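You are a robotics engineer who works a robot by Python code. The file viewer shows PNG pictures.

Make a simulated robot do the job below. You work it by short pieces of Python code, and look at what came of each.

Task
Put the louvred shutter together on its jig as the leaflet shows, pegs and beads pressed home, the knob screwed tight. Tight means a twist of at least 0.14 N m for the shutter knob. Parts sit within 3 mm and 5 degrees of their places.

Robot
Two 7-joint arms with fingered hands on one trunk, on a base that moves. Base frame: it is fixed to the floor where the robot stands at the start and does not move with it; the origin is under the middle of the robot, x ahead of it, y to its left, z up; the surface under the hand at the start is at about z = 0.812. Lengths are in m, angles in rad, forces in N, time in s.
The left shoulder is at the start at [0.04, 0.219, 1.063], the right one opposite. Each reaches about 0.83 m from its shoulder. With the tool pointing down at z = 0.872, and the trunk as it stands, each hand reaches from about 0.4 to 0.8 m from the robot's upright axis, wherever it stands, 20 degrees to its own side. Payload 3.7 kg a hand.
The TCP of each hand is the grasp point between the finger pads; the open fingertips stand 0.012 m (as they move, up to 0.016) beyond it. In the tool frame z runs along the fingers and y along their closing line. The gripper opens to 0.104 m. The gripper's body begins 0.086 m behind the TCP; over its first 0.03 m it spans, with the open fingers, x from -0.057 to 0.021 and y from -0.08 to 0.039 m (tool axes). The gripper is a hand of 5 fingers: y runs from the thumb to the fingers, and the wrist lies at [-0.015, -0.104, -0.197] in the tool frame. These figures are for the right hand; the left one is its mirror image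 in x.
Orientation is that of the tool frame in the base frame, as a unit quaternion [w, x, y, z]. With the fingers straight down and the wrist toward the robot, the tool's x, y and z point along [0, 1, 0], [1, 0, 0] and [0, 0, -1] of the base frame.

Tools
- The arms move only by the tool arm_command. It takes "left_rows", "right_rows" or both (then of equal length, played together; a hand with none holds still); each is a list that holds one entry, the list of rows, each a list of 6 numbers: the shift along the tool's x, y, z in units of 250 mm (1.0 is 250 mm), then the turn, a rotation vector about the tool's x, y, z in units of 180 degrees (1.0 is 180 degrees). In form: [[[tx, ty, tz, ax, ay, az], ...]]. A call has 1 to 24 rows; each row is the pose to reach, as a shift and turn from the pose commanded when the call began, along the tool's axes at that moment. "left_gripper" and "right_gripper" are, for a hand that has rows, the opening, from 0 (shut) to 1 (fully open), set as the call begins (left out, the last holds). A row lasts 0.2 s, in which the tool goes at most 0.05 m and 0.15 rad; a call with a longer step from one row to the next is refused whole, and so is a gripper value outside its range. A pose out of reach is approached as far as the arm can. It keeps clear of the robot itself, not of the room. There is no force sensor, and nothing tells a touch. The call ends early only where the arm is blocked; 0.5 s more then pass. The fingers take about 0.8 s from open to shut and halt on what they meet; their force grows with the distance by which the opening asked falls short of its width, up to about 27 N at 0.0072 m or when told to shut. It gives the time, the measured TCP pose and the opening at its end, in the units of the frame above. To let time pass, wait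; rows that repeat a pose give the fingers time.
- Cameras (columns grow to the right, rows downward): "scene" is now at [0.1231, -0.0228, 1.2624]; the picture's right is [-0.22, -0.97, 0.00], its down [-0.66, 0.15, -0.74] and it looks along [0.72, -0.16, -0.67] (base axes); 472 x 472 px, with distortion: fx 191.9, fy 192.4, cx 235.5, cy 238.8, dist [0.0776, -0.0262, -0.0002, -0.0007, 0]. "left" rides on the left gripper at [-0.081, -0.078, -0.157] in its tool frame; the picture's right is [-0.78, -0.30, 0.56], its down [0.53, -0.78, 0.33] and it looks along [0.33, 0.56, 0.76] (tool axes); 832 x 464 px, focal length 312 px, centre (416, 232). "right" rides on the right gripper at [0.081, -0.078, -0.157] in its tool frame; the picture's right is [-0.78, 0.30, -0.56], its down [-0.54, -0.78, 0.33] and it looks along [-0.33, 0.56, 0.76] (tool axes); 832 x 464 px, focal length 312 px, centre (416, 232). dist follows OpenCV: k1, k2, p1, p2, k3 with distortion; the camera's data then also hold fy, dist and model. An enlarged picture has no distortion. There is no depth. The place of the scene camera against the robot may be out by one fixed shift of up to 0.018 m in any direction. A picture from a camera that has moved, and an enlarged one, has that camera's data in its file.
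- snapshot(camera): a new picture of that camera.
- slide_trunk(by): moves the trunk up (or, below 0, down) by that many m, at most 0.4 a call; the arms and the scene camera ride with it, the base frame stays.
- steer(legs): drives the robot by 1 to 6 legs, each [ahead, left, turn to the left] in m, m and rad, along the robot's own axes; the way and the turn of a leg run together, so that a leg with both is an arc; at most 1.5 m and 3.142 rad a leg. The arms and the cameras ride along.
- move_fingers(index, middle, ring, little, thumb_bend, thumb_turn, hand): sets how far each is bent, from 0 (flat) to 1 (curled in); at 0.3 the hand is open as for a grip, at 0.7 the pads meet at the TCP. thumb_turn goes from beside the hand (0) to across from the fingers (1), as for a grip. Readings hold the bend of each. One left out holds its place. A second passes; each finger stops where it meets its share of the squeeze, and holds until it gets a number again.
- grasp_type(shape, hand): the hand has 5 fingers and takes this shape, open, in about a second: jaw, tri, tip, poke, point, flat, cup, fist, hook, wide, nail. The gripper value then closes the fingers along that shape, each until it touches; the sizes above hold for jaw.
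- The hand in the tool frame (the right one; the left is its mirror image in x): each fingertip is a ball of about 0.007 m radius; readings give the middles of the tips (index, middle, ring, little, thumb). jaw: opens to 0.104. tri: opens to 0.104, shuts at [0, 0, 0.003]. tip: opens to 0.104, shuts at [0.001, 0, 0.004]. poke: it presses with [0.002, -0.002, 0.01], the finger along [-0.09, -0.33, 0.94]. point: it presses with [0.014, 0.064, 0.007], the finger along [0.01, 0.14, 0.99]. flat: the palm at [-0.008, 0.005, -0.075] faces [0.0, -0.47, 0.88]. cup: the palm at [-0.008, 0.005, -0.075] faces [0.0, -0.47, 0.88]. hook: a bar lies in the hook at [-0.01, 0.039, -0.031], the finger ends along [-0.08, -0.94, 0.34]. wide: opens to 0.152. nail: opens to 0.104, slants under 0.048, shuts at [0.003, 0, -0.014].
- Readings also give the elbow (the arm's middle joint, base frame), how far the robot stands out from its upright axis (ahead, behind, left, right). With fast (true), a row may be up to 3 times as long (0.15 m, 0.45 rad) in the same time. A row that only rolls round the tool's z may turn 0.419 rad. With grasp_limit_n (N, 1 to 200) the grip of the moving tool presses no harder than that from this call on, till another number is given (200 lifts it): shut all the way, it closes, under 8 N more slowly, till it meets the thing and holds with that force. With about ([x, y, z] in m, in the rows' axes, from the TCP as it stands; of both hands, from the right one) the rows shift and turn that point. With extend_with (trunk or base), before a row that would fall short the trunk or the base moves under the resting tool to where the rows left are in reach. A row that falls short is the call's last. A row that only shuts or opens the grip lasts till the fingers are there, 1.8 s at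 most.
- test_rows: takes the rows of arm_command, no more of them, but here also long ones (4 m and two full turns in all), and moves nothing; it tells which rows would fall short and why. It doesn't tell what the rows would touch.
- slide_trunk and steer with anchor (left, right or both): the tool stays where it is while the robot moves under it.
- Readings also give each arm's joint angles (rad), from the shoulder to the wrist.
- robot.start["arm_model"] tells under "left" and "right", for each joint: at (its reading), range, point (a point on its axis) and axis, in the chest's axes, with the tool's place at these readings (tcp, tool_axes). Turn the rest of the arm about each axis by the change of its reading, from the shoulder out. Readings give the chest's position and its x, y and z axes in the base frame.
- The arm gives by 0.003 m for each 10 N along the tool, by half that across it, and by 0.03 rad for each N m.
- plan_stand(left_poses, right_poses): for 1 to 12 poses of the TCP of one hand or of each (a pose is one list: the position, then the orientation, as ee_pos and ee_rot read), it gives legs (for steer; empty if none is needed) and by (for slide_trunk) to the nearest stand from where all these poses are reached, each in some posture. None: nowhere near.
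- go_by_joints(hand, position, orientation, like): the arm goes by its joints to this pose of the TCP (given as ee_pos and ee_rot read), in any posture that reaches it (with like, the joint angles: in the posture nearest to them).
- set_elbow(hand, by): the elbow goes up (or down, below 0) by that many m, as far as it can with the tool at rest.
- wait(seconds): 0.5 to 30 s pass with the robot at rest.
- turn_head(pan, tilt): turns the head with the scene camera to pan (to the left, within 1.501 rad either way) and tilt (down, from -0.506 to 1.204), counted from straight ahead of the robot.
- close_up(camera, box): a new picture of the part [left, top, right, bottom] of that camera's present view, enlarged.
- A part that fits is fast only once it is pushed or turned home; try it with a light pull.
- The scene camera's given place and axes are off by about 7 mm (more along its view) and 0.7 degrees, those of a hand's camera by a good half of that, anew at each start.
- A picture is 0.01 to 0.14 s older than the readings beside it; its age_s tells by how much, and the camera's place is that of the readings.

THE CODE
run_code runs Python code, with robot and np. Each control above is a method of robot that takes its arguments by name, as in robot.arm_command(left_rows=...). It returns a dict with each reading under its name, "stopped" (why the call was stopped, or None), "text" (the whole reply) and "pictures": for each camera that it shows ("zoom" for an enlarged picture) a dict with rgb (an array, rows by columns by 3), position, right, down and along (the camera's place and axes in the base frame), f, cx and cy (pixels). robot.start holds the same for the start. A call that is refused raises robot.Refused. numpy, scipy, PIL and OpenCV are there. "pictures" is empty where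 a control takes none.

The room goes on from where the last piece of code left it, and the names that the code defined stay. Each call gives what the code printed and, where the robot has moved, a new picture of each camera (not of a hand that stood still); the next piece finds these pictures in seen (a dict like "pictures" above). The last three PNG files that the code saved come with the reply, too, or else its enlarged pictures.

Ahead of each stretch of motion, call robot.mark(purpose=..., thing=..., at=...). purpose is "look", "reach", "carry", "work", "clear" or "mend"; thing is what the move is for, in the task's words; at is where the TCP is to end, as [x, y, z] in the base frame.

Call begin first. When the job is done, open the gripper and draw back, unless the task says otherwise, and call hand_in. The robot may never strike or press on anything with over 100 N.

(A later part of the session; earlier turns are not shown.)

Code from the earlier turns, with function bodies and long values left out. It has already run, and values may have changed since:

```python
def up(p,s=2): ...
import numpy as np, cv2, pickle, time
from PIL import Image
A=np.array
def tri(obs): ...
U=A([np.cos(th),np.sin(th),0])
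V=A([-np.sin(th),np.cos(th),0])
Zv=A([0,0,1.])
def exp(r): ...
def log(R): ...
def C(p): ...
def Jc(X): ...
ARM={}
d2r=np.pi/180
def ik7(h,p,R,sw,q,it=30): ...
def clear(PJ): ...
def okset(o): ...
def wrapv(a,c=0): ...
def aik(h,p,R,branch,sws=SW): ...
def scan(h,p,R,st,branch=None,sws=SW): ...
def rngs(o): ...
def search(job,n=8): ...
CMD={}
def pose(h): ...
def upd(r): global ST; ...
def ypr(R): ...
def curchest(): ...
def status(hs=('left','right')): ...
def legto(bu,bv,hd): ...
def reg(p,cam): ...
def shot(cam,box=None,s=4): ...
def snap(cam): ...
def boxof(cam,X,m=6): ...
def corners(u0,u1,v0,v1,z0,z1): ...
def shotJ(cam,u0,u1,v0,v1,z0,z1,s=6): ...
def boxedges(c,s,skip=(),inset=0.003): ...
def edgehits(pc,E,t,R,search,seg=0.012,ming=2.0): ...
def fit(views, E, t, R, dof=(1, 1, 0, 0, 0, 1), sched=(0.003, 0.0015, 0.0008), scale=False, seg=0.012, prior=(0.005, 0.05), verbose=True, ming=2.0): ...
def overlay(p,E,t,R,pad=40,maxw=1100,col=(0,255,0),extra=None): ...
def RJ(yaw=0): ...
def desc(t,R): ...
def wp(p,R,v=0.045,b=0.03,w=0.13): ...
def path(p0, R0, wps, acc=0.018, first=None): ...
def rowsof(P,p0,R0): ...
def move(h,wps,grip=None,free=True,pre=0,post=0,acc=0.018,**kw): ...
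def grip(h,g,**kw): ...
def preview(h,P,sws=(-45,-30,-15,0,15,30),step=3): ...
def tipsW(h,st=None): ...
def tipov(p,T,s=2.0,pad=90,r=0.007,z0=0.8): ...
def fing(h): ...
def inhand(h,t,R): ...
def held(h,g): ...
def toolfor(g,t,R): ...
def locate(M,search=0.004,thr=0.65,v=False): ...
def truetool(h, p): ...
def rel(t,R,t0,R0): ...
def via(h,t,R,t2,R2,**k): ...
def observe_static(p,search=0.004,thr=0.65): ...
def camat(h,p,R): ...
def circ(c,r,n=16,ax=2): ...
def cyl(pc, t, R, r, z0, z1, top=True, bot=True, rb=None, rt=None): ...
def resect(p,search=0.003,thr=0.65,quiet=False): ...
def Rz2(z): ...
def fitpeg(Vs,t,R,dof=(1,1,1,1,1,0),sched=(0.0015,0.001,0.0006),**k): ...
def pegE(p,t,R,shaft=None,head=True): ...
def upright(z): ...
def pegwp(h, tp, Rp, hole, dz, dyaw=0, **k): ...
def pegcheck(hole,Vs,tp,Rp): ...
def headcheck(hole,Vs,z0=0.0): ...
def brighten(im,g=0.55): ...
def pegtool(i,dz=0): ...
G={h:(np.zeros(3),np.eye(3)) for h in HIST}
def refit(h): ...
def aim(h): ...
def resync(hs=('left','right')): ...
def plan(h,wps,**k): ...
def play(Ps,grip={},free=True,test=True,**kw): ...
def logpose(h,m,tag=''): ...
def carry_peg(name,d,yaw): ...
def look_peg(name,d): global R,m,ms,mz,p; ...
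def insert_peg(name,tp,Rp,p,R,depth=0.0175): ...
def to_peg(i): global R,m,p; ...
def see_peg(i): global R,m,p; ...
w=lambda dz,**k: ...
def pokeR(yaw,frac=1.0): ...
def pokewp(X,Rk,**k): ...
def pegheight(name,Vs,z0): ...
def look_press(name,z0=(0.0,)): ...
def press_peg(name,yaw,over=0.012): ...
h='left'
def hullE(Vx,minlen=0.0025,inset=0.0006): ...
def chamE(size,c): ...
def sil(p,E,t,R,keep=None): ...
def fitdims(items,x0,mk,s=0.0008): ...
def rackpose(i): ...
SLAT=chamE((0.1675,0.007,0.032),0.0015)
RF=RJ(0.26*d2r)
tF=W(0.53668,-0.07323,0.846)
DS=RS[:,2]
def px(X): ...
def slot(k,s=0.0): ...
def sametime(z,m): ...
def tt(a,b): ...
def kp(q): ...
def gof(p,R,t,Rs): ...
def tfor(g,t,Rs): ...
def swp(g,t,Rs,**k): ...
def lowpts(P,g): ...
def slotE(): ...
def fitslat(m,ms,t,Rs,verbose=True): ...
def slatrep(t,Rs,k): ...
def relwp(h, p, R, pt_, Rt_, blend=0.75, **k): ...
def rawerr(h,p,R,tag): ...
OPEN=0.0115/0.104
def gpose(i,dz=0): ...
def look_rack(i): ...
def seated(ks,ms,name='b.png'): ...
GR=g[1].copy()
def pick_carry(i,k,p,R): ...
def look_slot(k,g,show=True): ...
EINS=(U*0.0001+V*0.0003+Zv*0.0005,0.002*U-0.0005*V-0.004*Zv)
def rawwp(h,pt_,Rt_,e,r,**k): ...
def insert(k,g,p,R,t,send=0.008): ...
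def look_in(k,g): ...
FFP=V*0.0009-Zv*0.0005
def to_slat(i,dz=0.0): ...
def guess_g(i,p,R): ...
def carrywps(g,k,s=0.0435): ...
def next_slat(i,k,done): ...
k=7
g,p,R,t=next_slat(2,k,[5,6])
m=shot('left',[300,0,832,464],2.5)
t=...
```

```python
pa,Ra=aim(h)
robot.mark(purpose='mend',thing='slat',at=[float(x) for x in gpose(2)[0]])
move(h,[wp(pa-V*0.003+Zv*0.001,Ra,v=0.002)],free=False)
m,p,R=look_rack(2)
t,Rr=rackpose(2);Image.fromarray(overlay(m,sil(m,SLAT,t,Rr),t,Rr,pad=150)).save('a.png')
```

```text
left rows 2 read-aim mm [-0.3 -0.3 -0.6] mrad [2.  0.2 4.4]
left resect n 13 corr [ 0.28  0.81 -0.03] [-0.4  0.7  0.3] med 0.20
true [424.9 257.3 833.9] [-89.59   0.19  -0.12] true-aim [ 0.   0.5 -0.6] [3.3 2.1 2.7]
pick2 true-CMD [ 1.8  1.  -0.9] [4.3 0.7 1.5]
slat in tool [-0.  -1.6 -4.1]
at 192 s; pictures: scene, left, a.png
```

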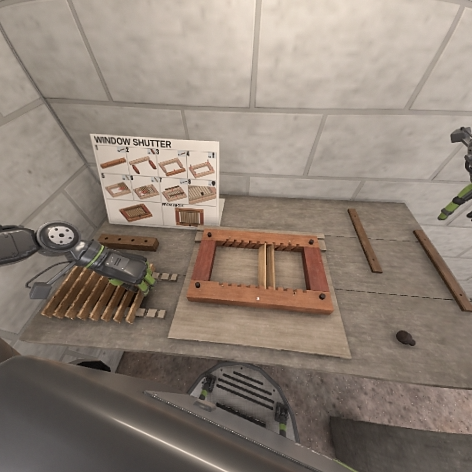

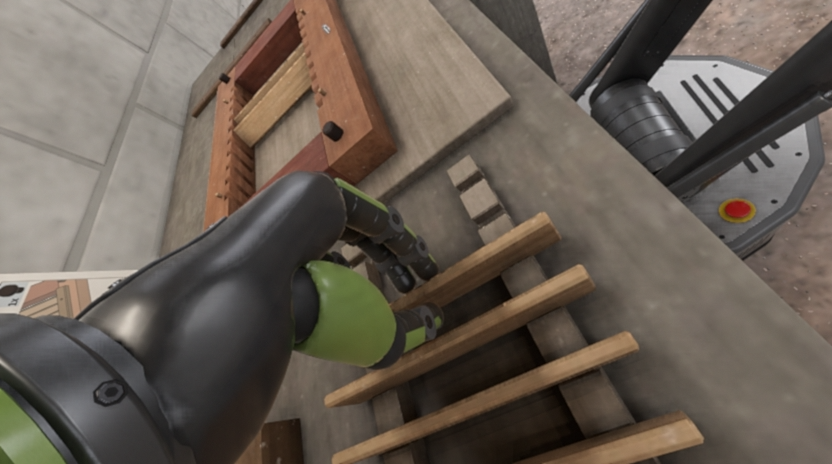

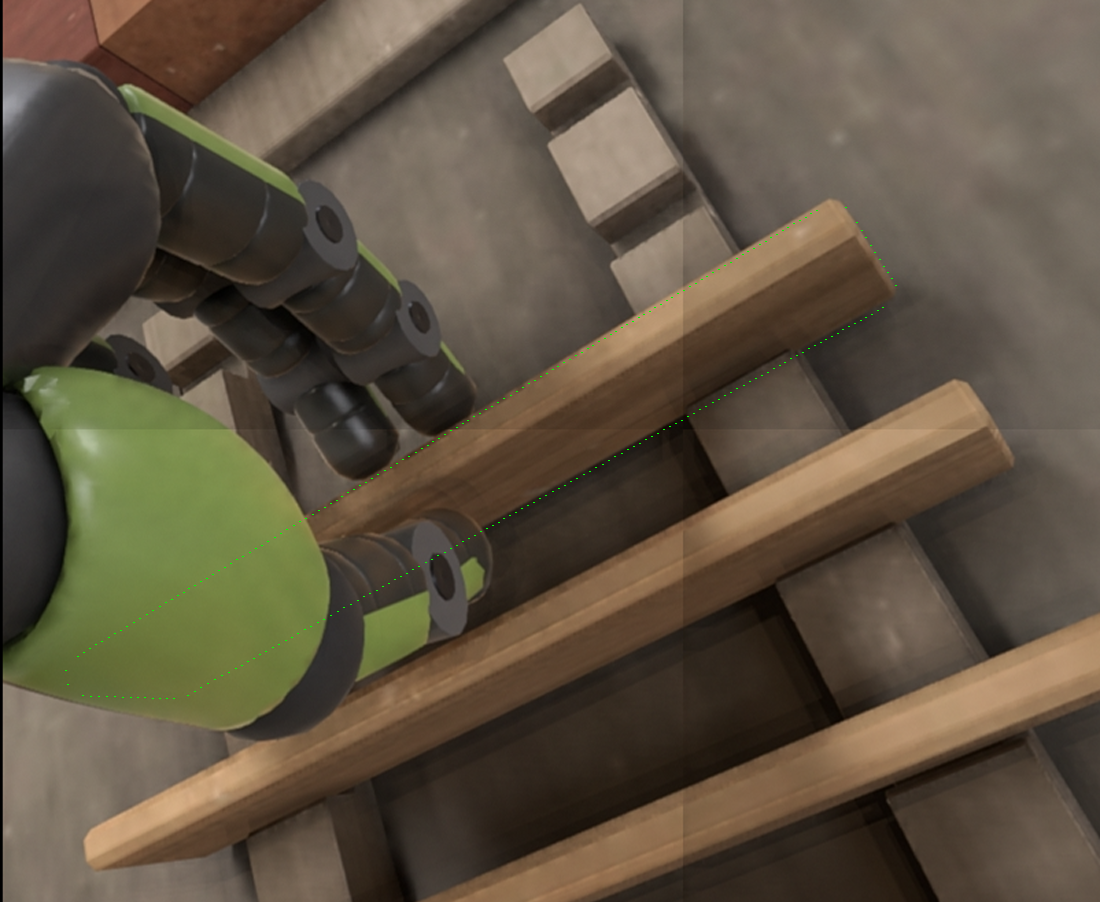

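```python
k=7;g=pick_carry(2,k,p,R);g,p,R,t=look_slot(k,g)
```

```text
left rows 1 read-aim mm [-0.2 -0.2 -0.7] mrad [ 4.2 -1.6  4.4]
   w 0.0015 bend [0.68, 0.7, 0.99, 1.0, 0.69, 1.0] tips [[-9.0, 7.2, 4.1], [9.2, 8.0, 4.1], [25.4, -7.0, -60.4], [36.7, -6.9, -66.6], [-0.2, -8.8, 3.0]]
left rows 14 read-aim mm [-2.1 -1.1 -0.5] mrad [3.5 2.1 2.7]
left resect n 17 corr [-0.92  0.47  1.06] [-0.6  0.5 -1.2] med 0.29
true [ 533.  -171.3  875.7] [-89.18  32.96  -0.33] true-aim [-3.  -0.6  0.5] [0.9 2.9 3.3]
pre7 true-CMD [-1.8 -0.2  0. ] [1.8 1.5 2.1]
scene resect n 18 corr [ 0.05 -0.04 -0.02] [-0.3  0.1  0. ] med 0.14
fit n [12, 30] inl 0.83 mad 0.056 sd [0.09 0.12 0.12 4.   1.68 1.52] 
slot 7 centre (len,norm,s) [-3.12 -0.65 44.71] turn deg [-1.05 -0.47 -1.83] low ends [-2.95  1.72 44.  ] [-3.04 -3.61 45.42]
in hand [ 1.15 -0.31 11.43] guess [-0.47 -0.7  11.17] [1.   1.08 2.31]
at 197 s; pictures: scene, left, a.png
```

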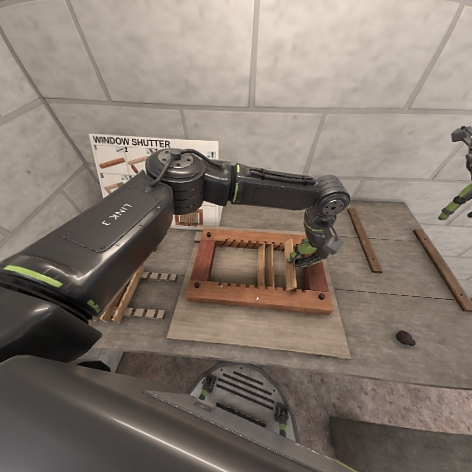

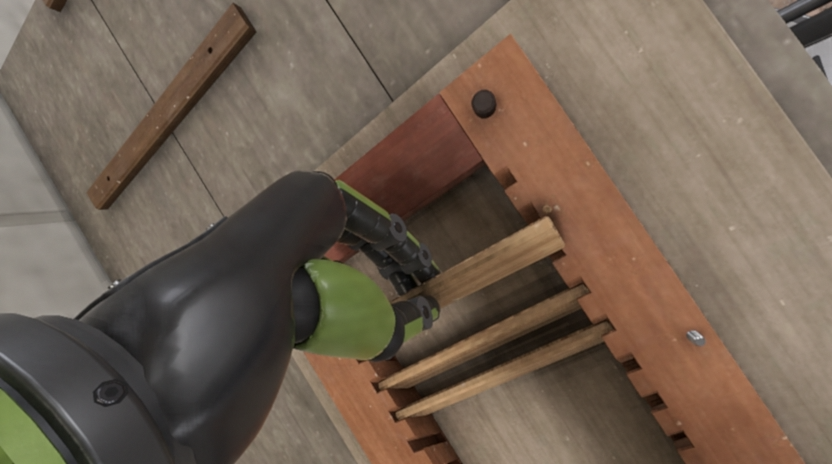

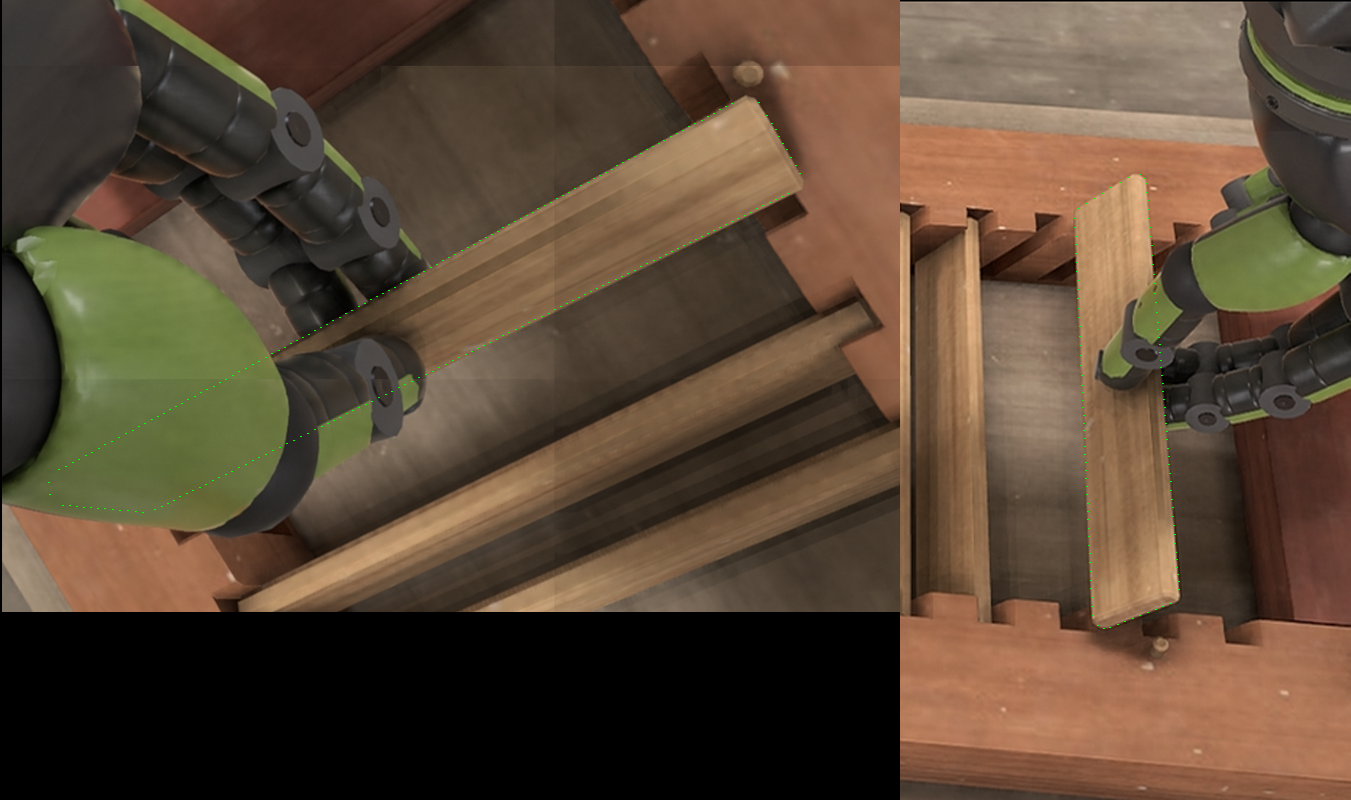

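```python
EINS=(U*0.0009+V*0.001+Zv*0.0003,0.0005*U-0.0015*V-0.004*Zv)
def insert(k,g,p,R,t,send=0.008):
    s0=(t-slot(k)[0])@DS;e0=p-CMD['left'][0];r0=log(R@CMD['left'][1].T);b=0.15
    e,r=b*e0+(1-b)*EINS[0],b*r0+(1-b)*EINS[1]
    wps=[rawwp('left',*tfor(g,*slot(k,min(s0-0.001,0.0405))),e,r,v=0.004,b=0.001),rawwp('left',*tfor(g,*slot(k,0.031)),e,r,v=0.004,b=0.002),rawwp('left',*tfor(g,*slot(k,send)),e,r,v=0.009)]
    return move('left',wps,free=False,acc=0.006)
insert(k,g,p,R,t,send=0.010);p,R=look_in(k,g)
```

```text
left rows 9 read-aim mm [0.8 0.3 0.8] mrad [-3.5  2.6 -0.6]
left resect n 15 corr [-0.94  0.28  0.11] [-0.3  0.2  0.2] med 0.16
true [ 536.7 -150.9  847.6] [-86.95  33.72   0.29] true-aim [-0.1  0.5  0.9] [-5.   3.1  0.1]
ins7 true-CMD [1.1 0.9 0.4] [-4.1  1.7 -1.1]
scene resect n 14 corr [ 0.09 -0.11 -0.13] [-0.3  0.   0.2] med 0.17
slot 7 centre (len,norm,s) [ 0.6   0.1  10.06] turn deg [-0.27  0.2   0.  ] low ends [ 0.54  0.03 10.34] [0.54 0.03 9.77]
at 199 s; pictures: scene, left, a.png
```

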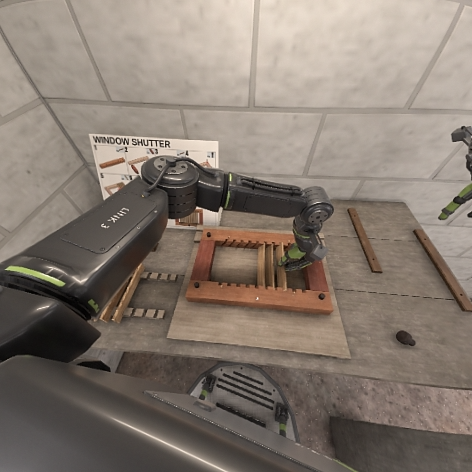

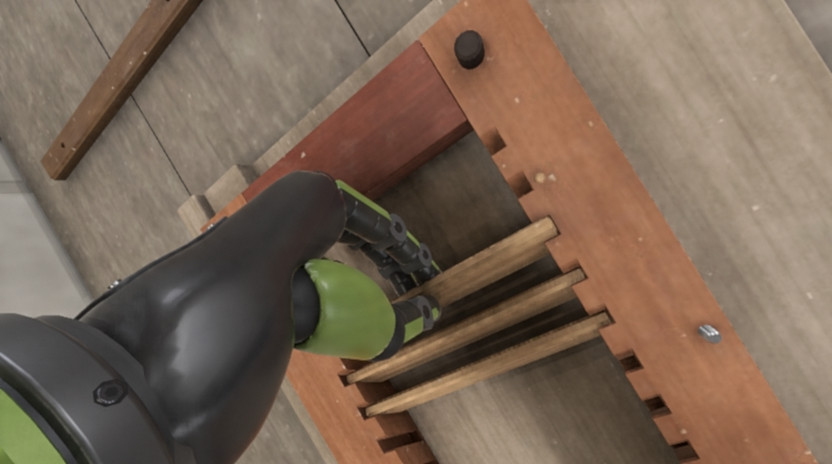

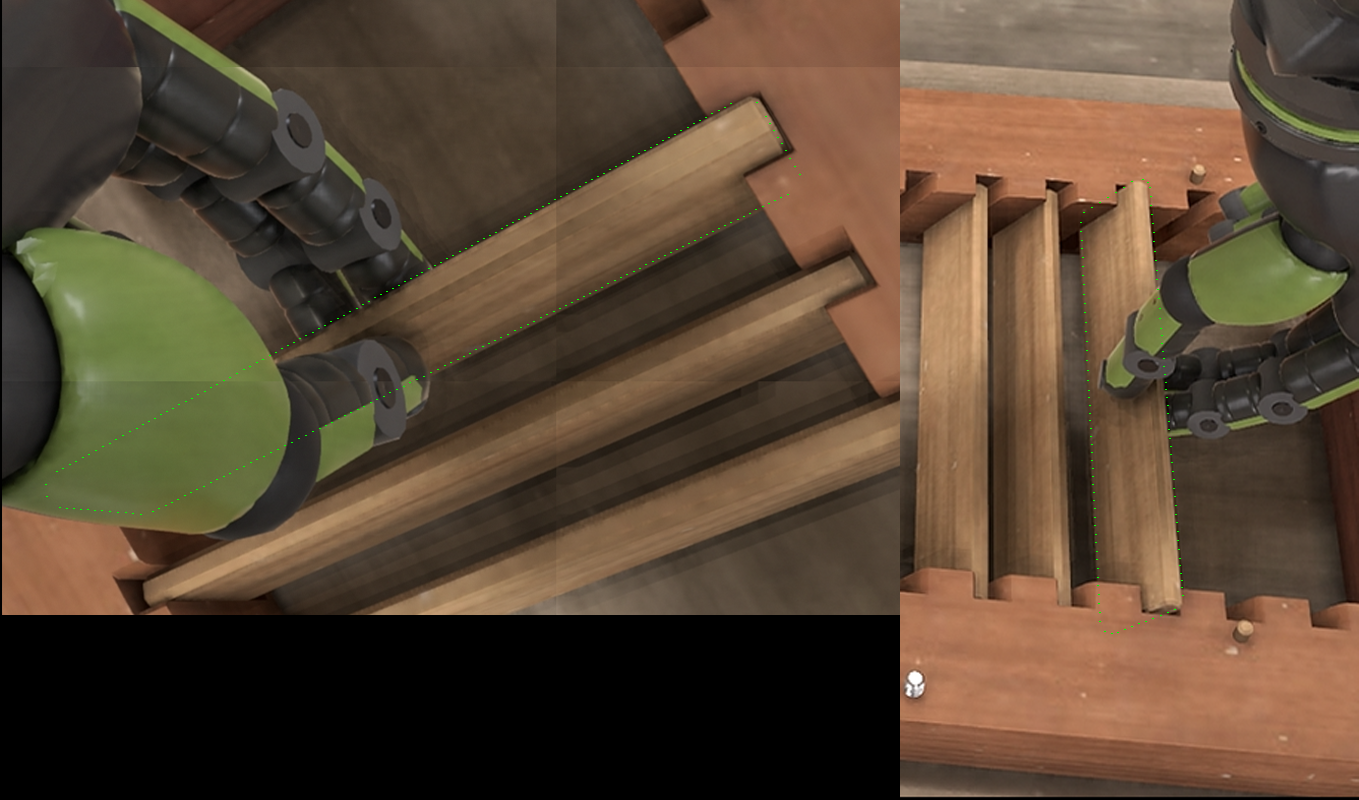

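```python
def to_slat(i):
    pa,Ra=aim('left');pg,Rg=gpose(i);d=max(0.03,(0.889-pa[2])/DS[2])
    return [wp(pa+DS*d,Ra,b=0.024,v=0.03),wp(A([pg[0],pg[1],0.886]),Rg,b=0.026),wp(pg+[0,0,0.021],Rg,v=0.018)]
def carrywps(g,k):
    s=0.050 if k in(8,0,7,9) else 0.0445
    pa,Ra=aim('left');p1,R1_=tfor(g,*slot(k,0.07));p2,R2_=tfor(g,*slot(k,s))
    return [wp([pa[0],pa[1],0.908],Ra,b=0.04),wp(p1,R1_,b=0.02),wp(p2,R2_,v=0.016)]
def next_slat(i,k,done,pre=2,op=OPEN):
    robot.mark(purpose='reach',thing='slat',at=[float(x) for x in gpose(i)[0]])
    move('left',to_slat(i),grip=op,pre=pre,free=False)
    ms=shotJ('scene',0.42,0.66,-0.26,0.10,0.82,0.85,6);resect(ms);seated(done,ms)
    m,p,R=look_rack(i);pg,Rg=gpose(i);e=p-aim('left')[0]
    move('left',[wp(pg-0.15*e-Zv*0.0005,Rg,v=0.008)],free=False,acc=0.008)
    m,p,R=look_rack(i)
    t,Rr=rackpose(i);q=R.T@(t+[0,0,0.016]-p)*1000
    Es=[e for e in sil(m,SLAT,t,Rr,kp) if e[0][0]<0]
    t2,R2=fit([m],[Es],t,Rr,dof=(1,1,0,0,0,0),sched=(0.0015,0.0008),verbose=False);d=Jc(t2-t)*1000;print('rack slat off',np.round(d,1))
    if not(abs(q[1])<2.6 and -6.8<q[2]<-1.8 and abs(d).max()<1.8):
        Image.fromarray(overlay(m,sil(m,SLAT,t,Rr),t,Rr,pad=150)).save('a.png');print('CHECK');return None,p,R,None
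    g=pick_carry(i,k,p,R);return look_slot(k,g)
k=8;g,p,R,t=next_slat(3,k,[5,6,7])
```

```text
left rows 17 read-aim mm [0.7 2.7 0.7] mrad [ 2.   0.2 -3.6]
scene resect n 73 corr [ 0.11 -0.15  0.16] [ 0.   0.4 -0.1] med 0.28
left resect n 25 corr [0.51 0.84 0.46] [0.3 0.7 1.5] med 0.20
true [426.1 293.4 856.2] [-89.98   0.01  -0.05] true-aim [1.2 3.5 1.2] [ 0.1  0.9 -4. ]
pick3 true-CMD [3.  4.  0.9] [ 1.  -0.5 -5.2]
slat in tool [-1.2  3.5 18.2]
left rows 4 read-aim mm [-1.4  0.5  0.5] mrad [ 2.   0.2 -3.6]
left resect n 11 corr [-2.02  0.21 -0.19] [-0.4  1.  -1.1] med 0.30
true [421.2 290.1 833.6] [-89.92   0.1   -0.  ] true-aim [-3.4  0.7  0.3] [ 1.8  0.  -3. ]
pick3 true-CMD [-1.6  1.3  0. ] [ 2.7 -1.4 -4.2]
slat in tool [ 3.6  0.2 -4.4]
rack slat off [0.1 0.1 0. ]
left rows 1 read-aim mm [-1.5  0.3  0.3] mrad [ 2.   0.2 -3.6]
   w 0.0022 bend [0.68, 0.7, 0.98, 0.99, 0.69, 1.0] tips [[-9.1, 8.2, 3.6], [9.0, 8.5, 3.7], [24.6, -7.4, -60.1], [35.6, -8.5, -66.3], [-0.2, -8.9, 2.9]]
left rows 16 read-aim mm [ 0.4 -0.3 -0. ] mrad [-2.5 -2.4  1.6]
left resect n 15 corr [-0.21 -0.06 -0.6 ] [-0.9 -0.5 -0.4] med 0.20
true [ 534.4 -200.1  879.1] [-89.1   32.65  -0.11] true-aim [ 0.2 -0.3 -0.6] [-4.4 -0.5  2.5]
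pre8 true-CMD [ 1.4  0.  -1.2] [-3.5 -1.9  1.3]
scene resect n 15 corr [0.03 0.21 0.12] [-0.2  0.2 -0.5] med 0.24
fit n [12, 30] inl 0.93 mad 0.092 sd [0.17 0.12 0.12 4.5  1.91 2.  ] 
slot 8 centre (len,norm,s) [-1.29  0.18 50.82] turn deg [-1.53  1.24 -1.63] low ends [-1.59  2.17 52.62] [-1.7  -2.65 49.05]
in hand [ 1.64 -1.51  9.73] guess [ 3.13 -0.7  10.91] [ 0.83 -0.82  2.14]
at 212 s; pictures: scene, left, b.png, a.png
```

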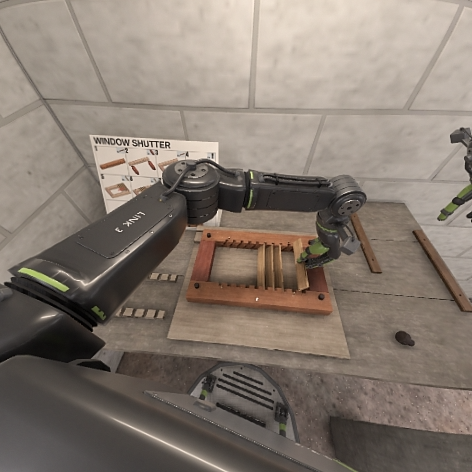

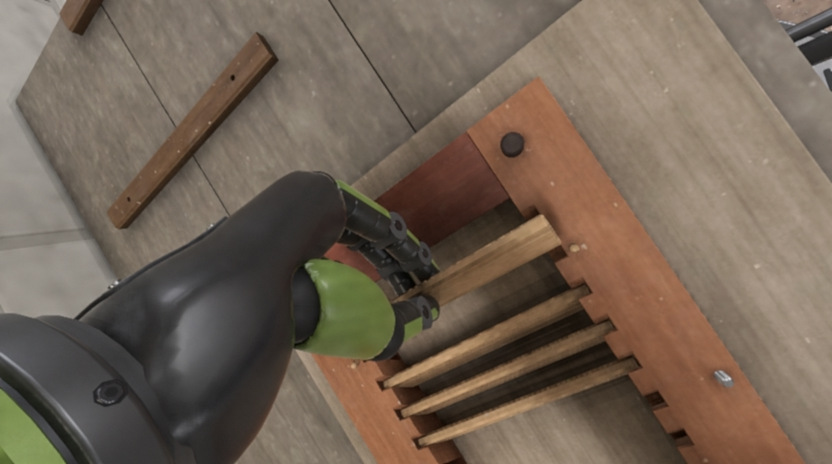

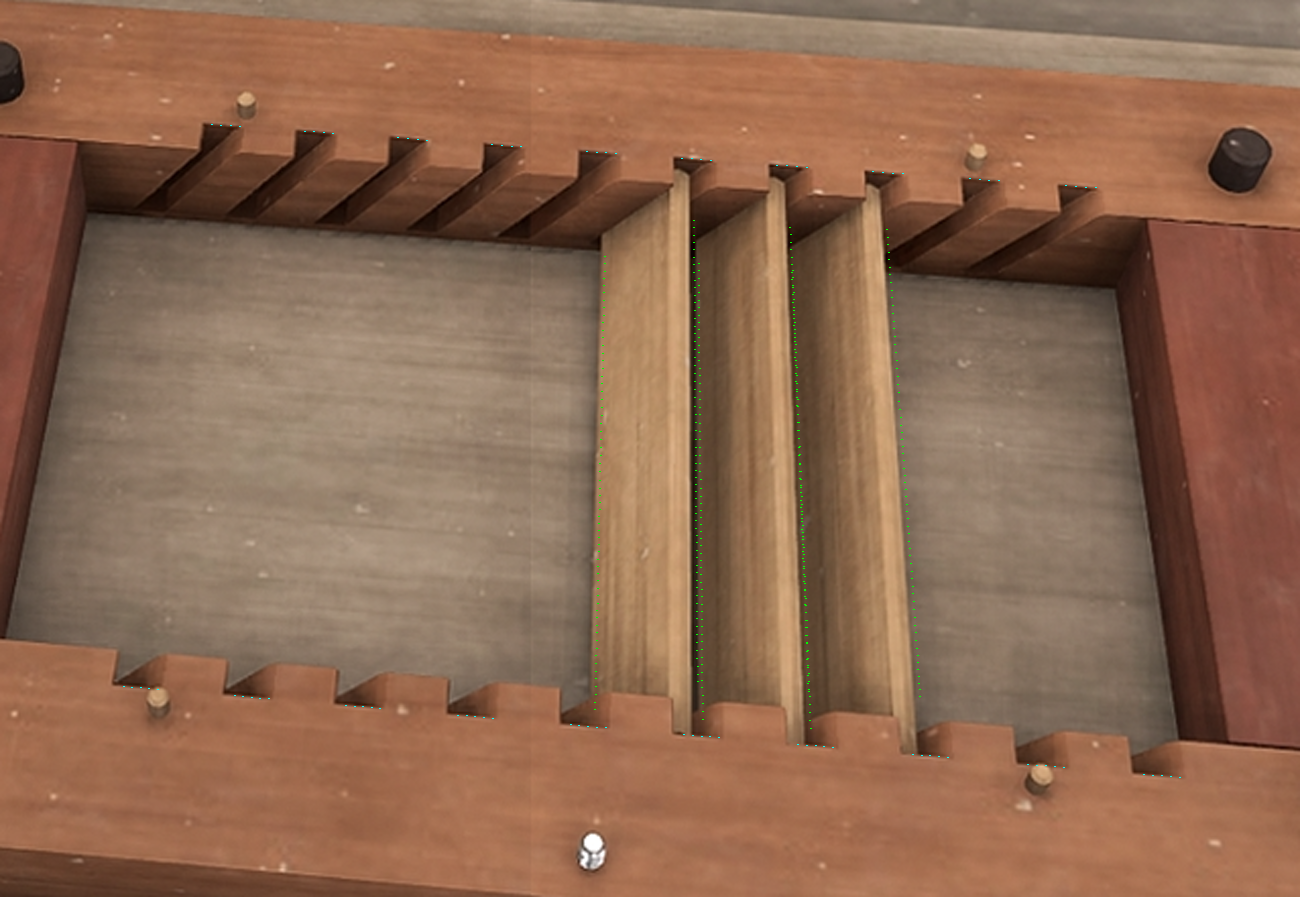

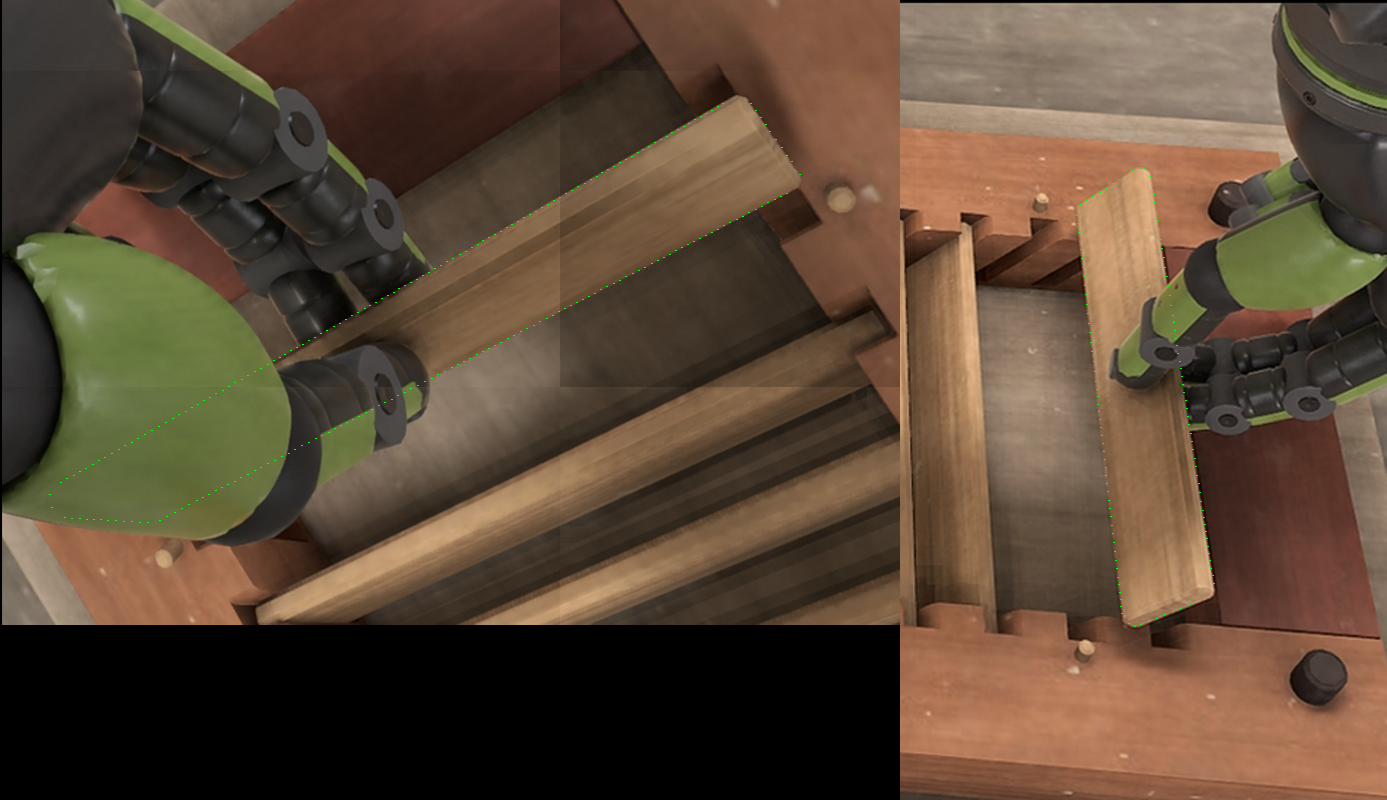

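```python
FIN=A([[0,13.2,4.2,7.5],[0,20.8,-11.3,8.5],[0,28.2,-35.6,9.5],[0,20,-75,12]])/1000
def fclear(k,g,s,FIN=FIN):
    pt_,Rt_=tfor(g,*slot(k,s));pts=np.concatenate([np.linspace(FIN[i],FIN[i+1],10) for i in range(len(FIN)-1)])
    X=(pt_+pts[:,:3]@Rt_.T-tF)@RF
    if k==4:
        t5,R5=slot(5,-0.0015);Y=(pt_+pts[:,:3]@Rt_.T-t5)@R5
        d=np.hypot(np.maximum(abs(Y[:,1])-0.002,0),np.maximum(abs(Y[:,2])-0.0145,0))-0.0015-pts[:,3]
    else: d=np.hypot(np.maximum(X[:,1]+0.145,0),np.maximum(X[:,2],0))-pts[:,3]
    return d.min()*1000,d.argmin()
for kk in(8,9,4):
    print(kk,[(int(s*1000),)+tuple(np.round(fclear(kk,g,s),1).tolist()) for s in np.arange(0.008,0.034,0.003)])
gs=(A([0,-0.0007,0.0135]),g[1])
for kk in(9,4):
    print('shallow',kk,[(int(s*1000),)+tuple(np.round(fclear(kk,gs,s),1).tolist()) for s in np.arange(0.014,0.034,0.003)])
```

```text
8 [(8, -1.0, 16.0), (11, -0.0, 15.0), (13, 0.9, 14.0), (16, 1.8, 13.0), (19, 2.8, 12.0), (22, 3.7, 11.0), (25, 4.7, 9.0), (28, 5.7, 9.0), (31, 7.2, 8.0)]
9 [(8, -8.7, 12.0), (11, -8.6, 11.0), (13, -8.4, 8.0), (16, -8.2, 6.0), (19, -7.8, 3.0), (22, -7.6, 1.0), (25, -5.9, 0.0), (28, -3.5, 0.0), (31, -1.0, 0.0)]
4 [(8, -9.9, 8.0), (11, -9.7, 6.0), (13, -8.8, 5.0), (16, -7.2, 4.0), (19, -6.0, 2.0), (22, -4.5, 1.0), (25, -3.0, 0.0), (28, -0.8, 0.0), (31, 1.8, 0.0)]
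shallow 9 [(14, -8.0, 5.0), (17, -7.7, 2.0), (20, -7.2, 0.0), (23, -4.8, 0.0), (26, -2.3, 0.0), (29, 0.1, 0.0), (32, 2.6, 0.0)]
shallow 4 [(14, -6.1, 3.0), (17, -4.8, 2.0), (20, -3.3, 1.0), (23, -1.8, 0.0), (26, 0.4, 0.0), (29, 3.0, 0.0), (32, 5.7, 0.0)]
at 212 s; pictures: none, as the robot has not moved
```

```python
insert(k,g,p,R,t,send=0.017);p,R=look_in(k,g)
```

```text
left rows 8 read-aim mm [ 0.4 -0.2  3.9] mrad [-14.2  -0.4  -7.1]
left resect n 9 corr [-0.25 -0.17  1.14] [ 0.2 -0.2  0.1] med 0.16
true [ 535.8 -182.   855.4] [-87.25  33.35   2.22] true-aim [ 0.1 -0.4  5. ] [-14.6   0.1  -3. ]
ins8 true-CMD [ 1.4 -0.   4.5] [-13.7  -1.3  -4.1]
scene resect n 13 corr [-0.05  0.16  0.12] [ 0.  -0.1 -0.4] med 0.14
slot 8 centre (len,norm,s) [ 0.39  1.67 21.08] turn deg [-0.78 -0.01 -0.06] low ends [ 0.4   1.53 21.06] [ 0.4   1.37 21.1 ]
at 213 s; pictures: scene, left, a.png
```

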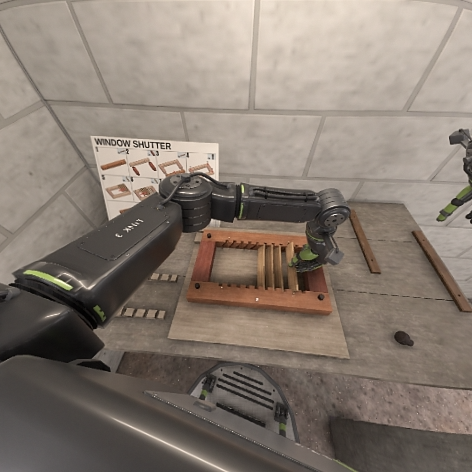

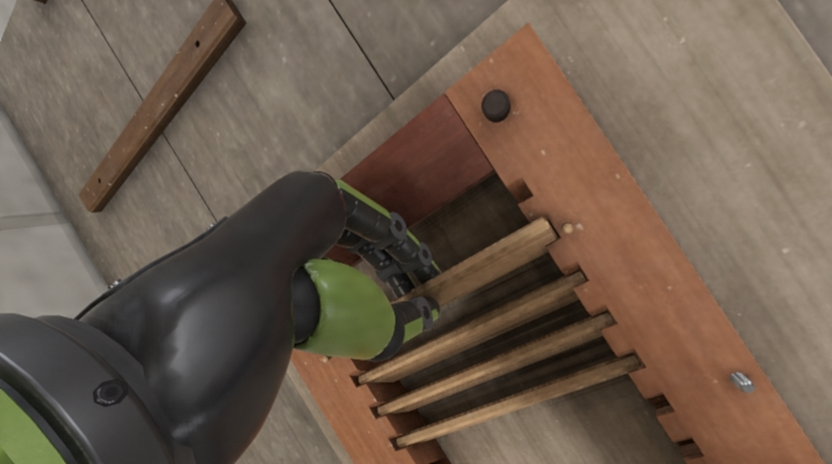

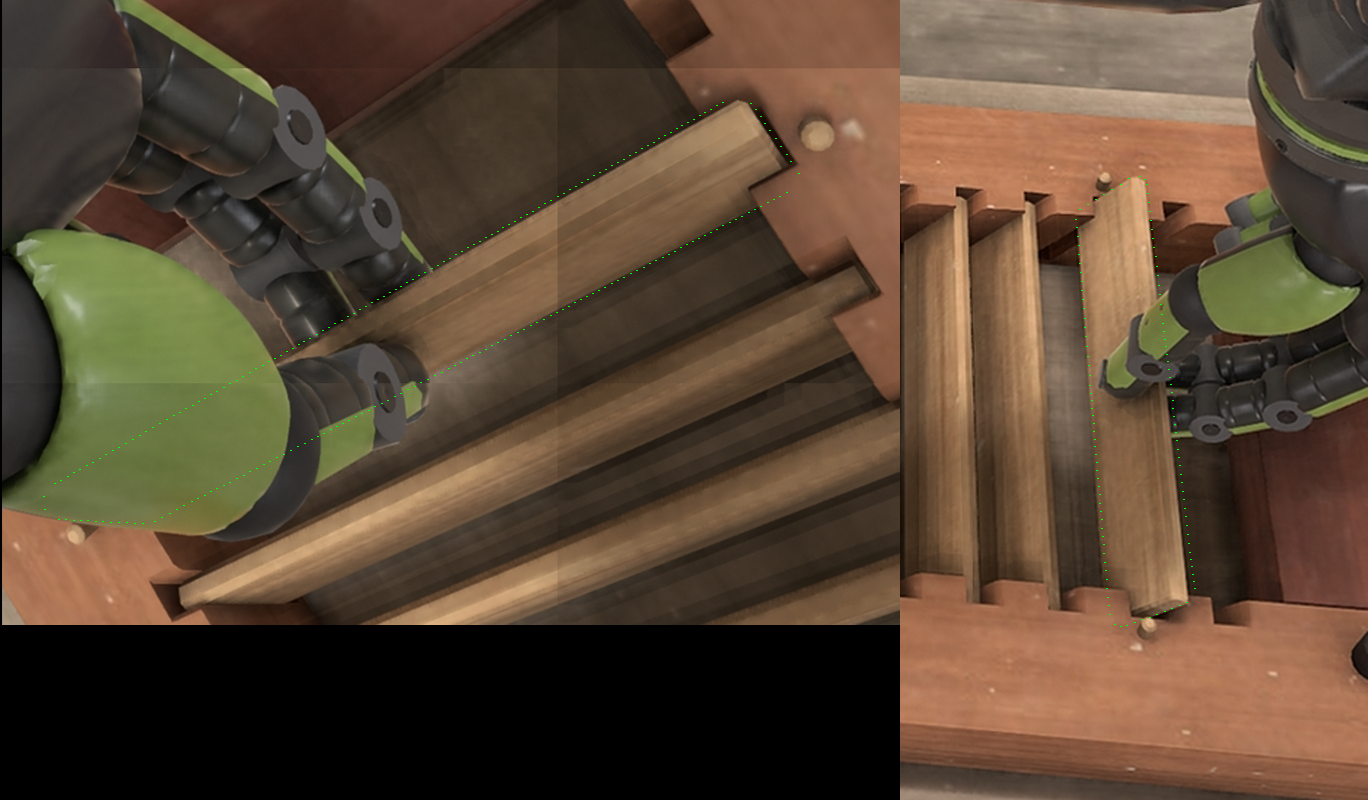

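```python
status(['left']);fing('left')
m=shot('left',[300,0,760,464],3);resect(m);p,R=truetool(h,m)
ms=shotJ('scene',0.42,0.66,-0.30,-0.08,0.82,0.90,6);resect(ms)
t,Rs=p+R@g[0],R@g[1]
kl=lambda q:-0.072<q[0]<-0.02 or (q[0]<-0.02 and q[2]>0.003);ks=lambda q:abs(q[0])<0.07 or q[2]>0.003
for sched in((0.002,0.0012),(0.001,0.0006)):
    t,Rs=fit([m,ms],[sil(m,SLAT,t,Rs,kl),sil(ms,SLAT,t,Rs,ks)],t,Rs,dof=(1,1,1,1,1,1),sched=sched,prior=(0.002,0.03),ming=3)
slatrep(t,Rs,k);g2=gof(p,R,t,Rs);print(np.round(g2[0]*1000,2),np.round(log(g2[1]@exp([np.pi,0,0]))/d2r,2))
Image.fromarray(up(ms,2)).save('a.png')
Image.fromarray(brighten(m['rgb'])).save('b.png')
T_=(p+A([[0.009,0.017,-0.011],[0.009,0.0255,-0.035],[0.009,0.0085,0.004]])@R.T-tF)@RF;print(np.round(T_*1000,1))
```

```text
t 213.5 base [ 0.0967 -0.0399] -0.206 chest z 1.1793
left [ 0.5361 -0.1818  0.8543] [-87.47  33.37   2.26] w 0.0015 q [ 1.388  0.005 -1.648  1.218  1.396 -1.368 -0.101] sw -2 elb [0.484 0.082 1.121] clr [0.463 0.501 0.248]
   w 0.0015 bend [0.7, 0.7, 1.0, 1.0, 0.69, 1.0] tips [[-8.8, 6.5, 4.7], [9.5, 7.0, 2.6], [25.0, -4.4, -67.0], [37.2, -4.8, -69.8], [0.0, -9.6, 3.4]]
left resect n 9 corr [-0.25 -0.16  1.14] [ 0.2 -0.2  0.1] med 0.26
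scene resect n 15 corr [0.07 0.09 0.12] [ 0.   0.1 -0.4] med 0.20
fit n [10, 27] inl 0.86 mad 0.070 sd [0.18 0.15 0.15 3.37 2.03 1.91] 
fit n [10, 26] inl 0.89 mad 0.034 sd [0.16 0.14 0.14 3.29 1.91 1.76] 
slot 8 centre (len,norm,s) [ 0.94  0.47 18.99] turn deg [-3.51 -0.92  0.07] low ends [ 1.2  -0.65 17.68] [ 1.18 -0.36 20.36]
[ 2.11 -0.36 11.86] [-1.91  0.04  2.01]
[[   8.1 -128.8    9.6]
 [   8.1 -149.1   24.9]
 [   8.  -113.4    1.7]]
at 213 s; pictures: a.png, b.png
```

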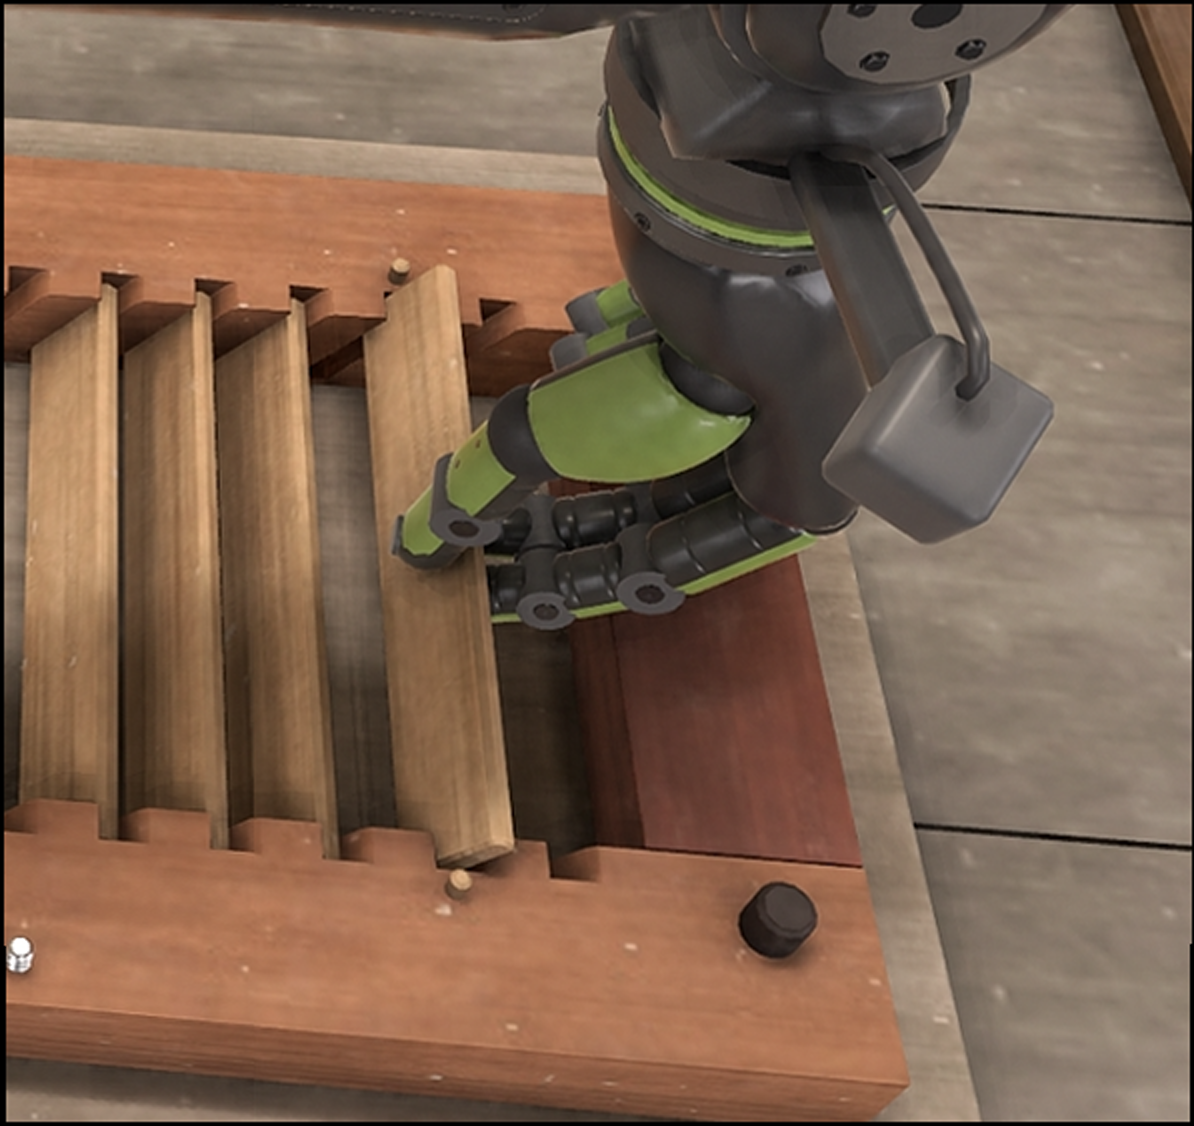

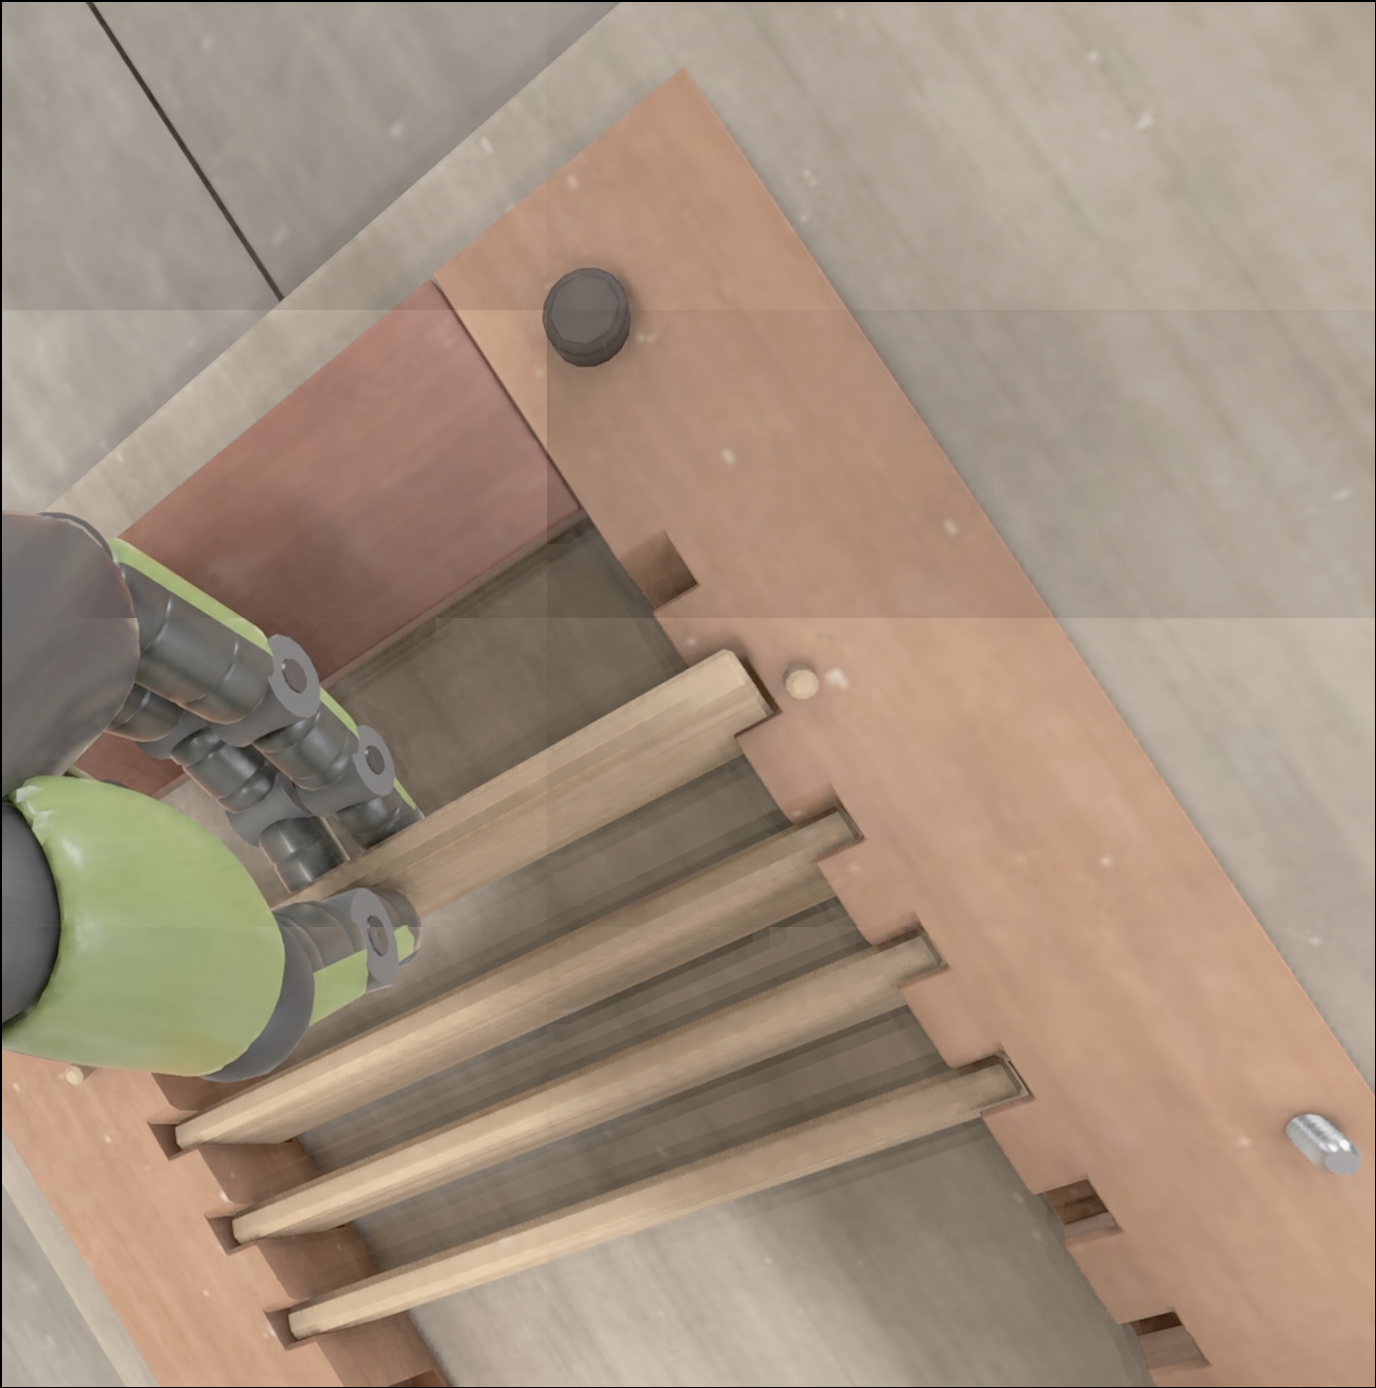

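```python
def tt(a,b):
    X,e=tri([(C(m),A(a,float)),(C(ms),(A(b,float)+0.5)/2-0.5)]);print('tool',np.round(R.T@(X-p)*1000,1),'frame',np.round(RF.T@(X-tF)*1000,1),np.round(e*1000,2));return X
tt((372,762),(543,610));tt((293,677),(650,593));tt((378,936),(463,528))
tt((262,815),(541,512));tt((168,737),(643,500))
z1=shotJ('left',0.52,0.57,-0.24,-0.17,0.84,0.89,6);z2=shotJ('scene',0.52,0.57,-0.26,-0.17,0.84,0.89,6)
Image.fromarray(brighten(z1['rgb'])).save('a.png');Image.fromarray(brighten(up(z2,2.5))).save('b.png')
rz=shot('right',[0,0,832,464],1.5);Image.fromarray(rz['rgb']).save('c.png')
```

```text
tool [-16.8  14.9  -8.3] frame [ -17.7 -126.1    7.7] [0.14 0.14]
tool [-19.6  22.9 -33.6] frame [ -20.5 -146.8   24.3] [0.19 0.19]
tool [ -9.4 -19.1 -15.6] frame [ -11.7 -101.6   32.6] [0.01 0.01]
tool [  9.8  16.8 -10.6] frame [   8.9 -128.4    9.4] [0.71 0.71]
tool [ 11.3  31.2 -30.6] frame [  10.7 -151.3   18.2] [0.72 0.72]
at 213 s; pictures: a.png, b.png, c.png
```

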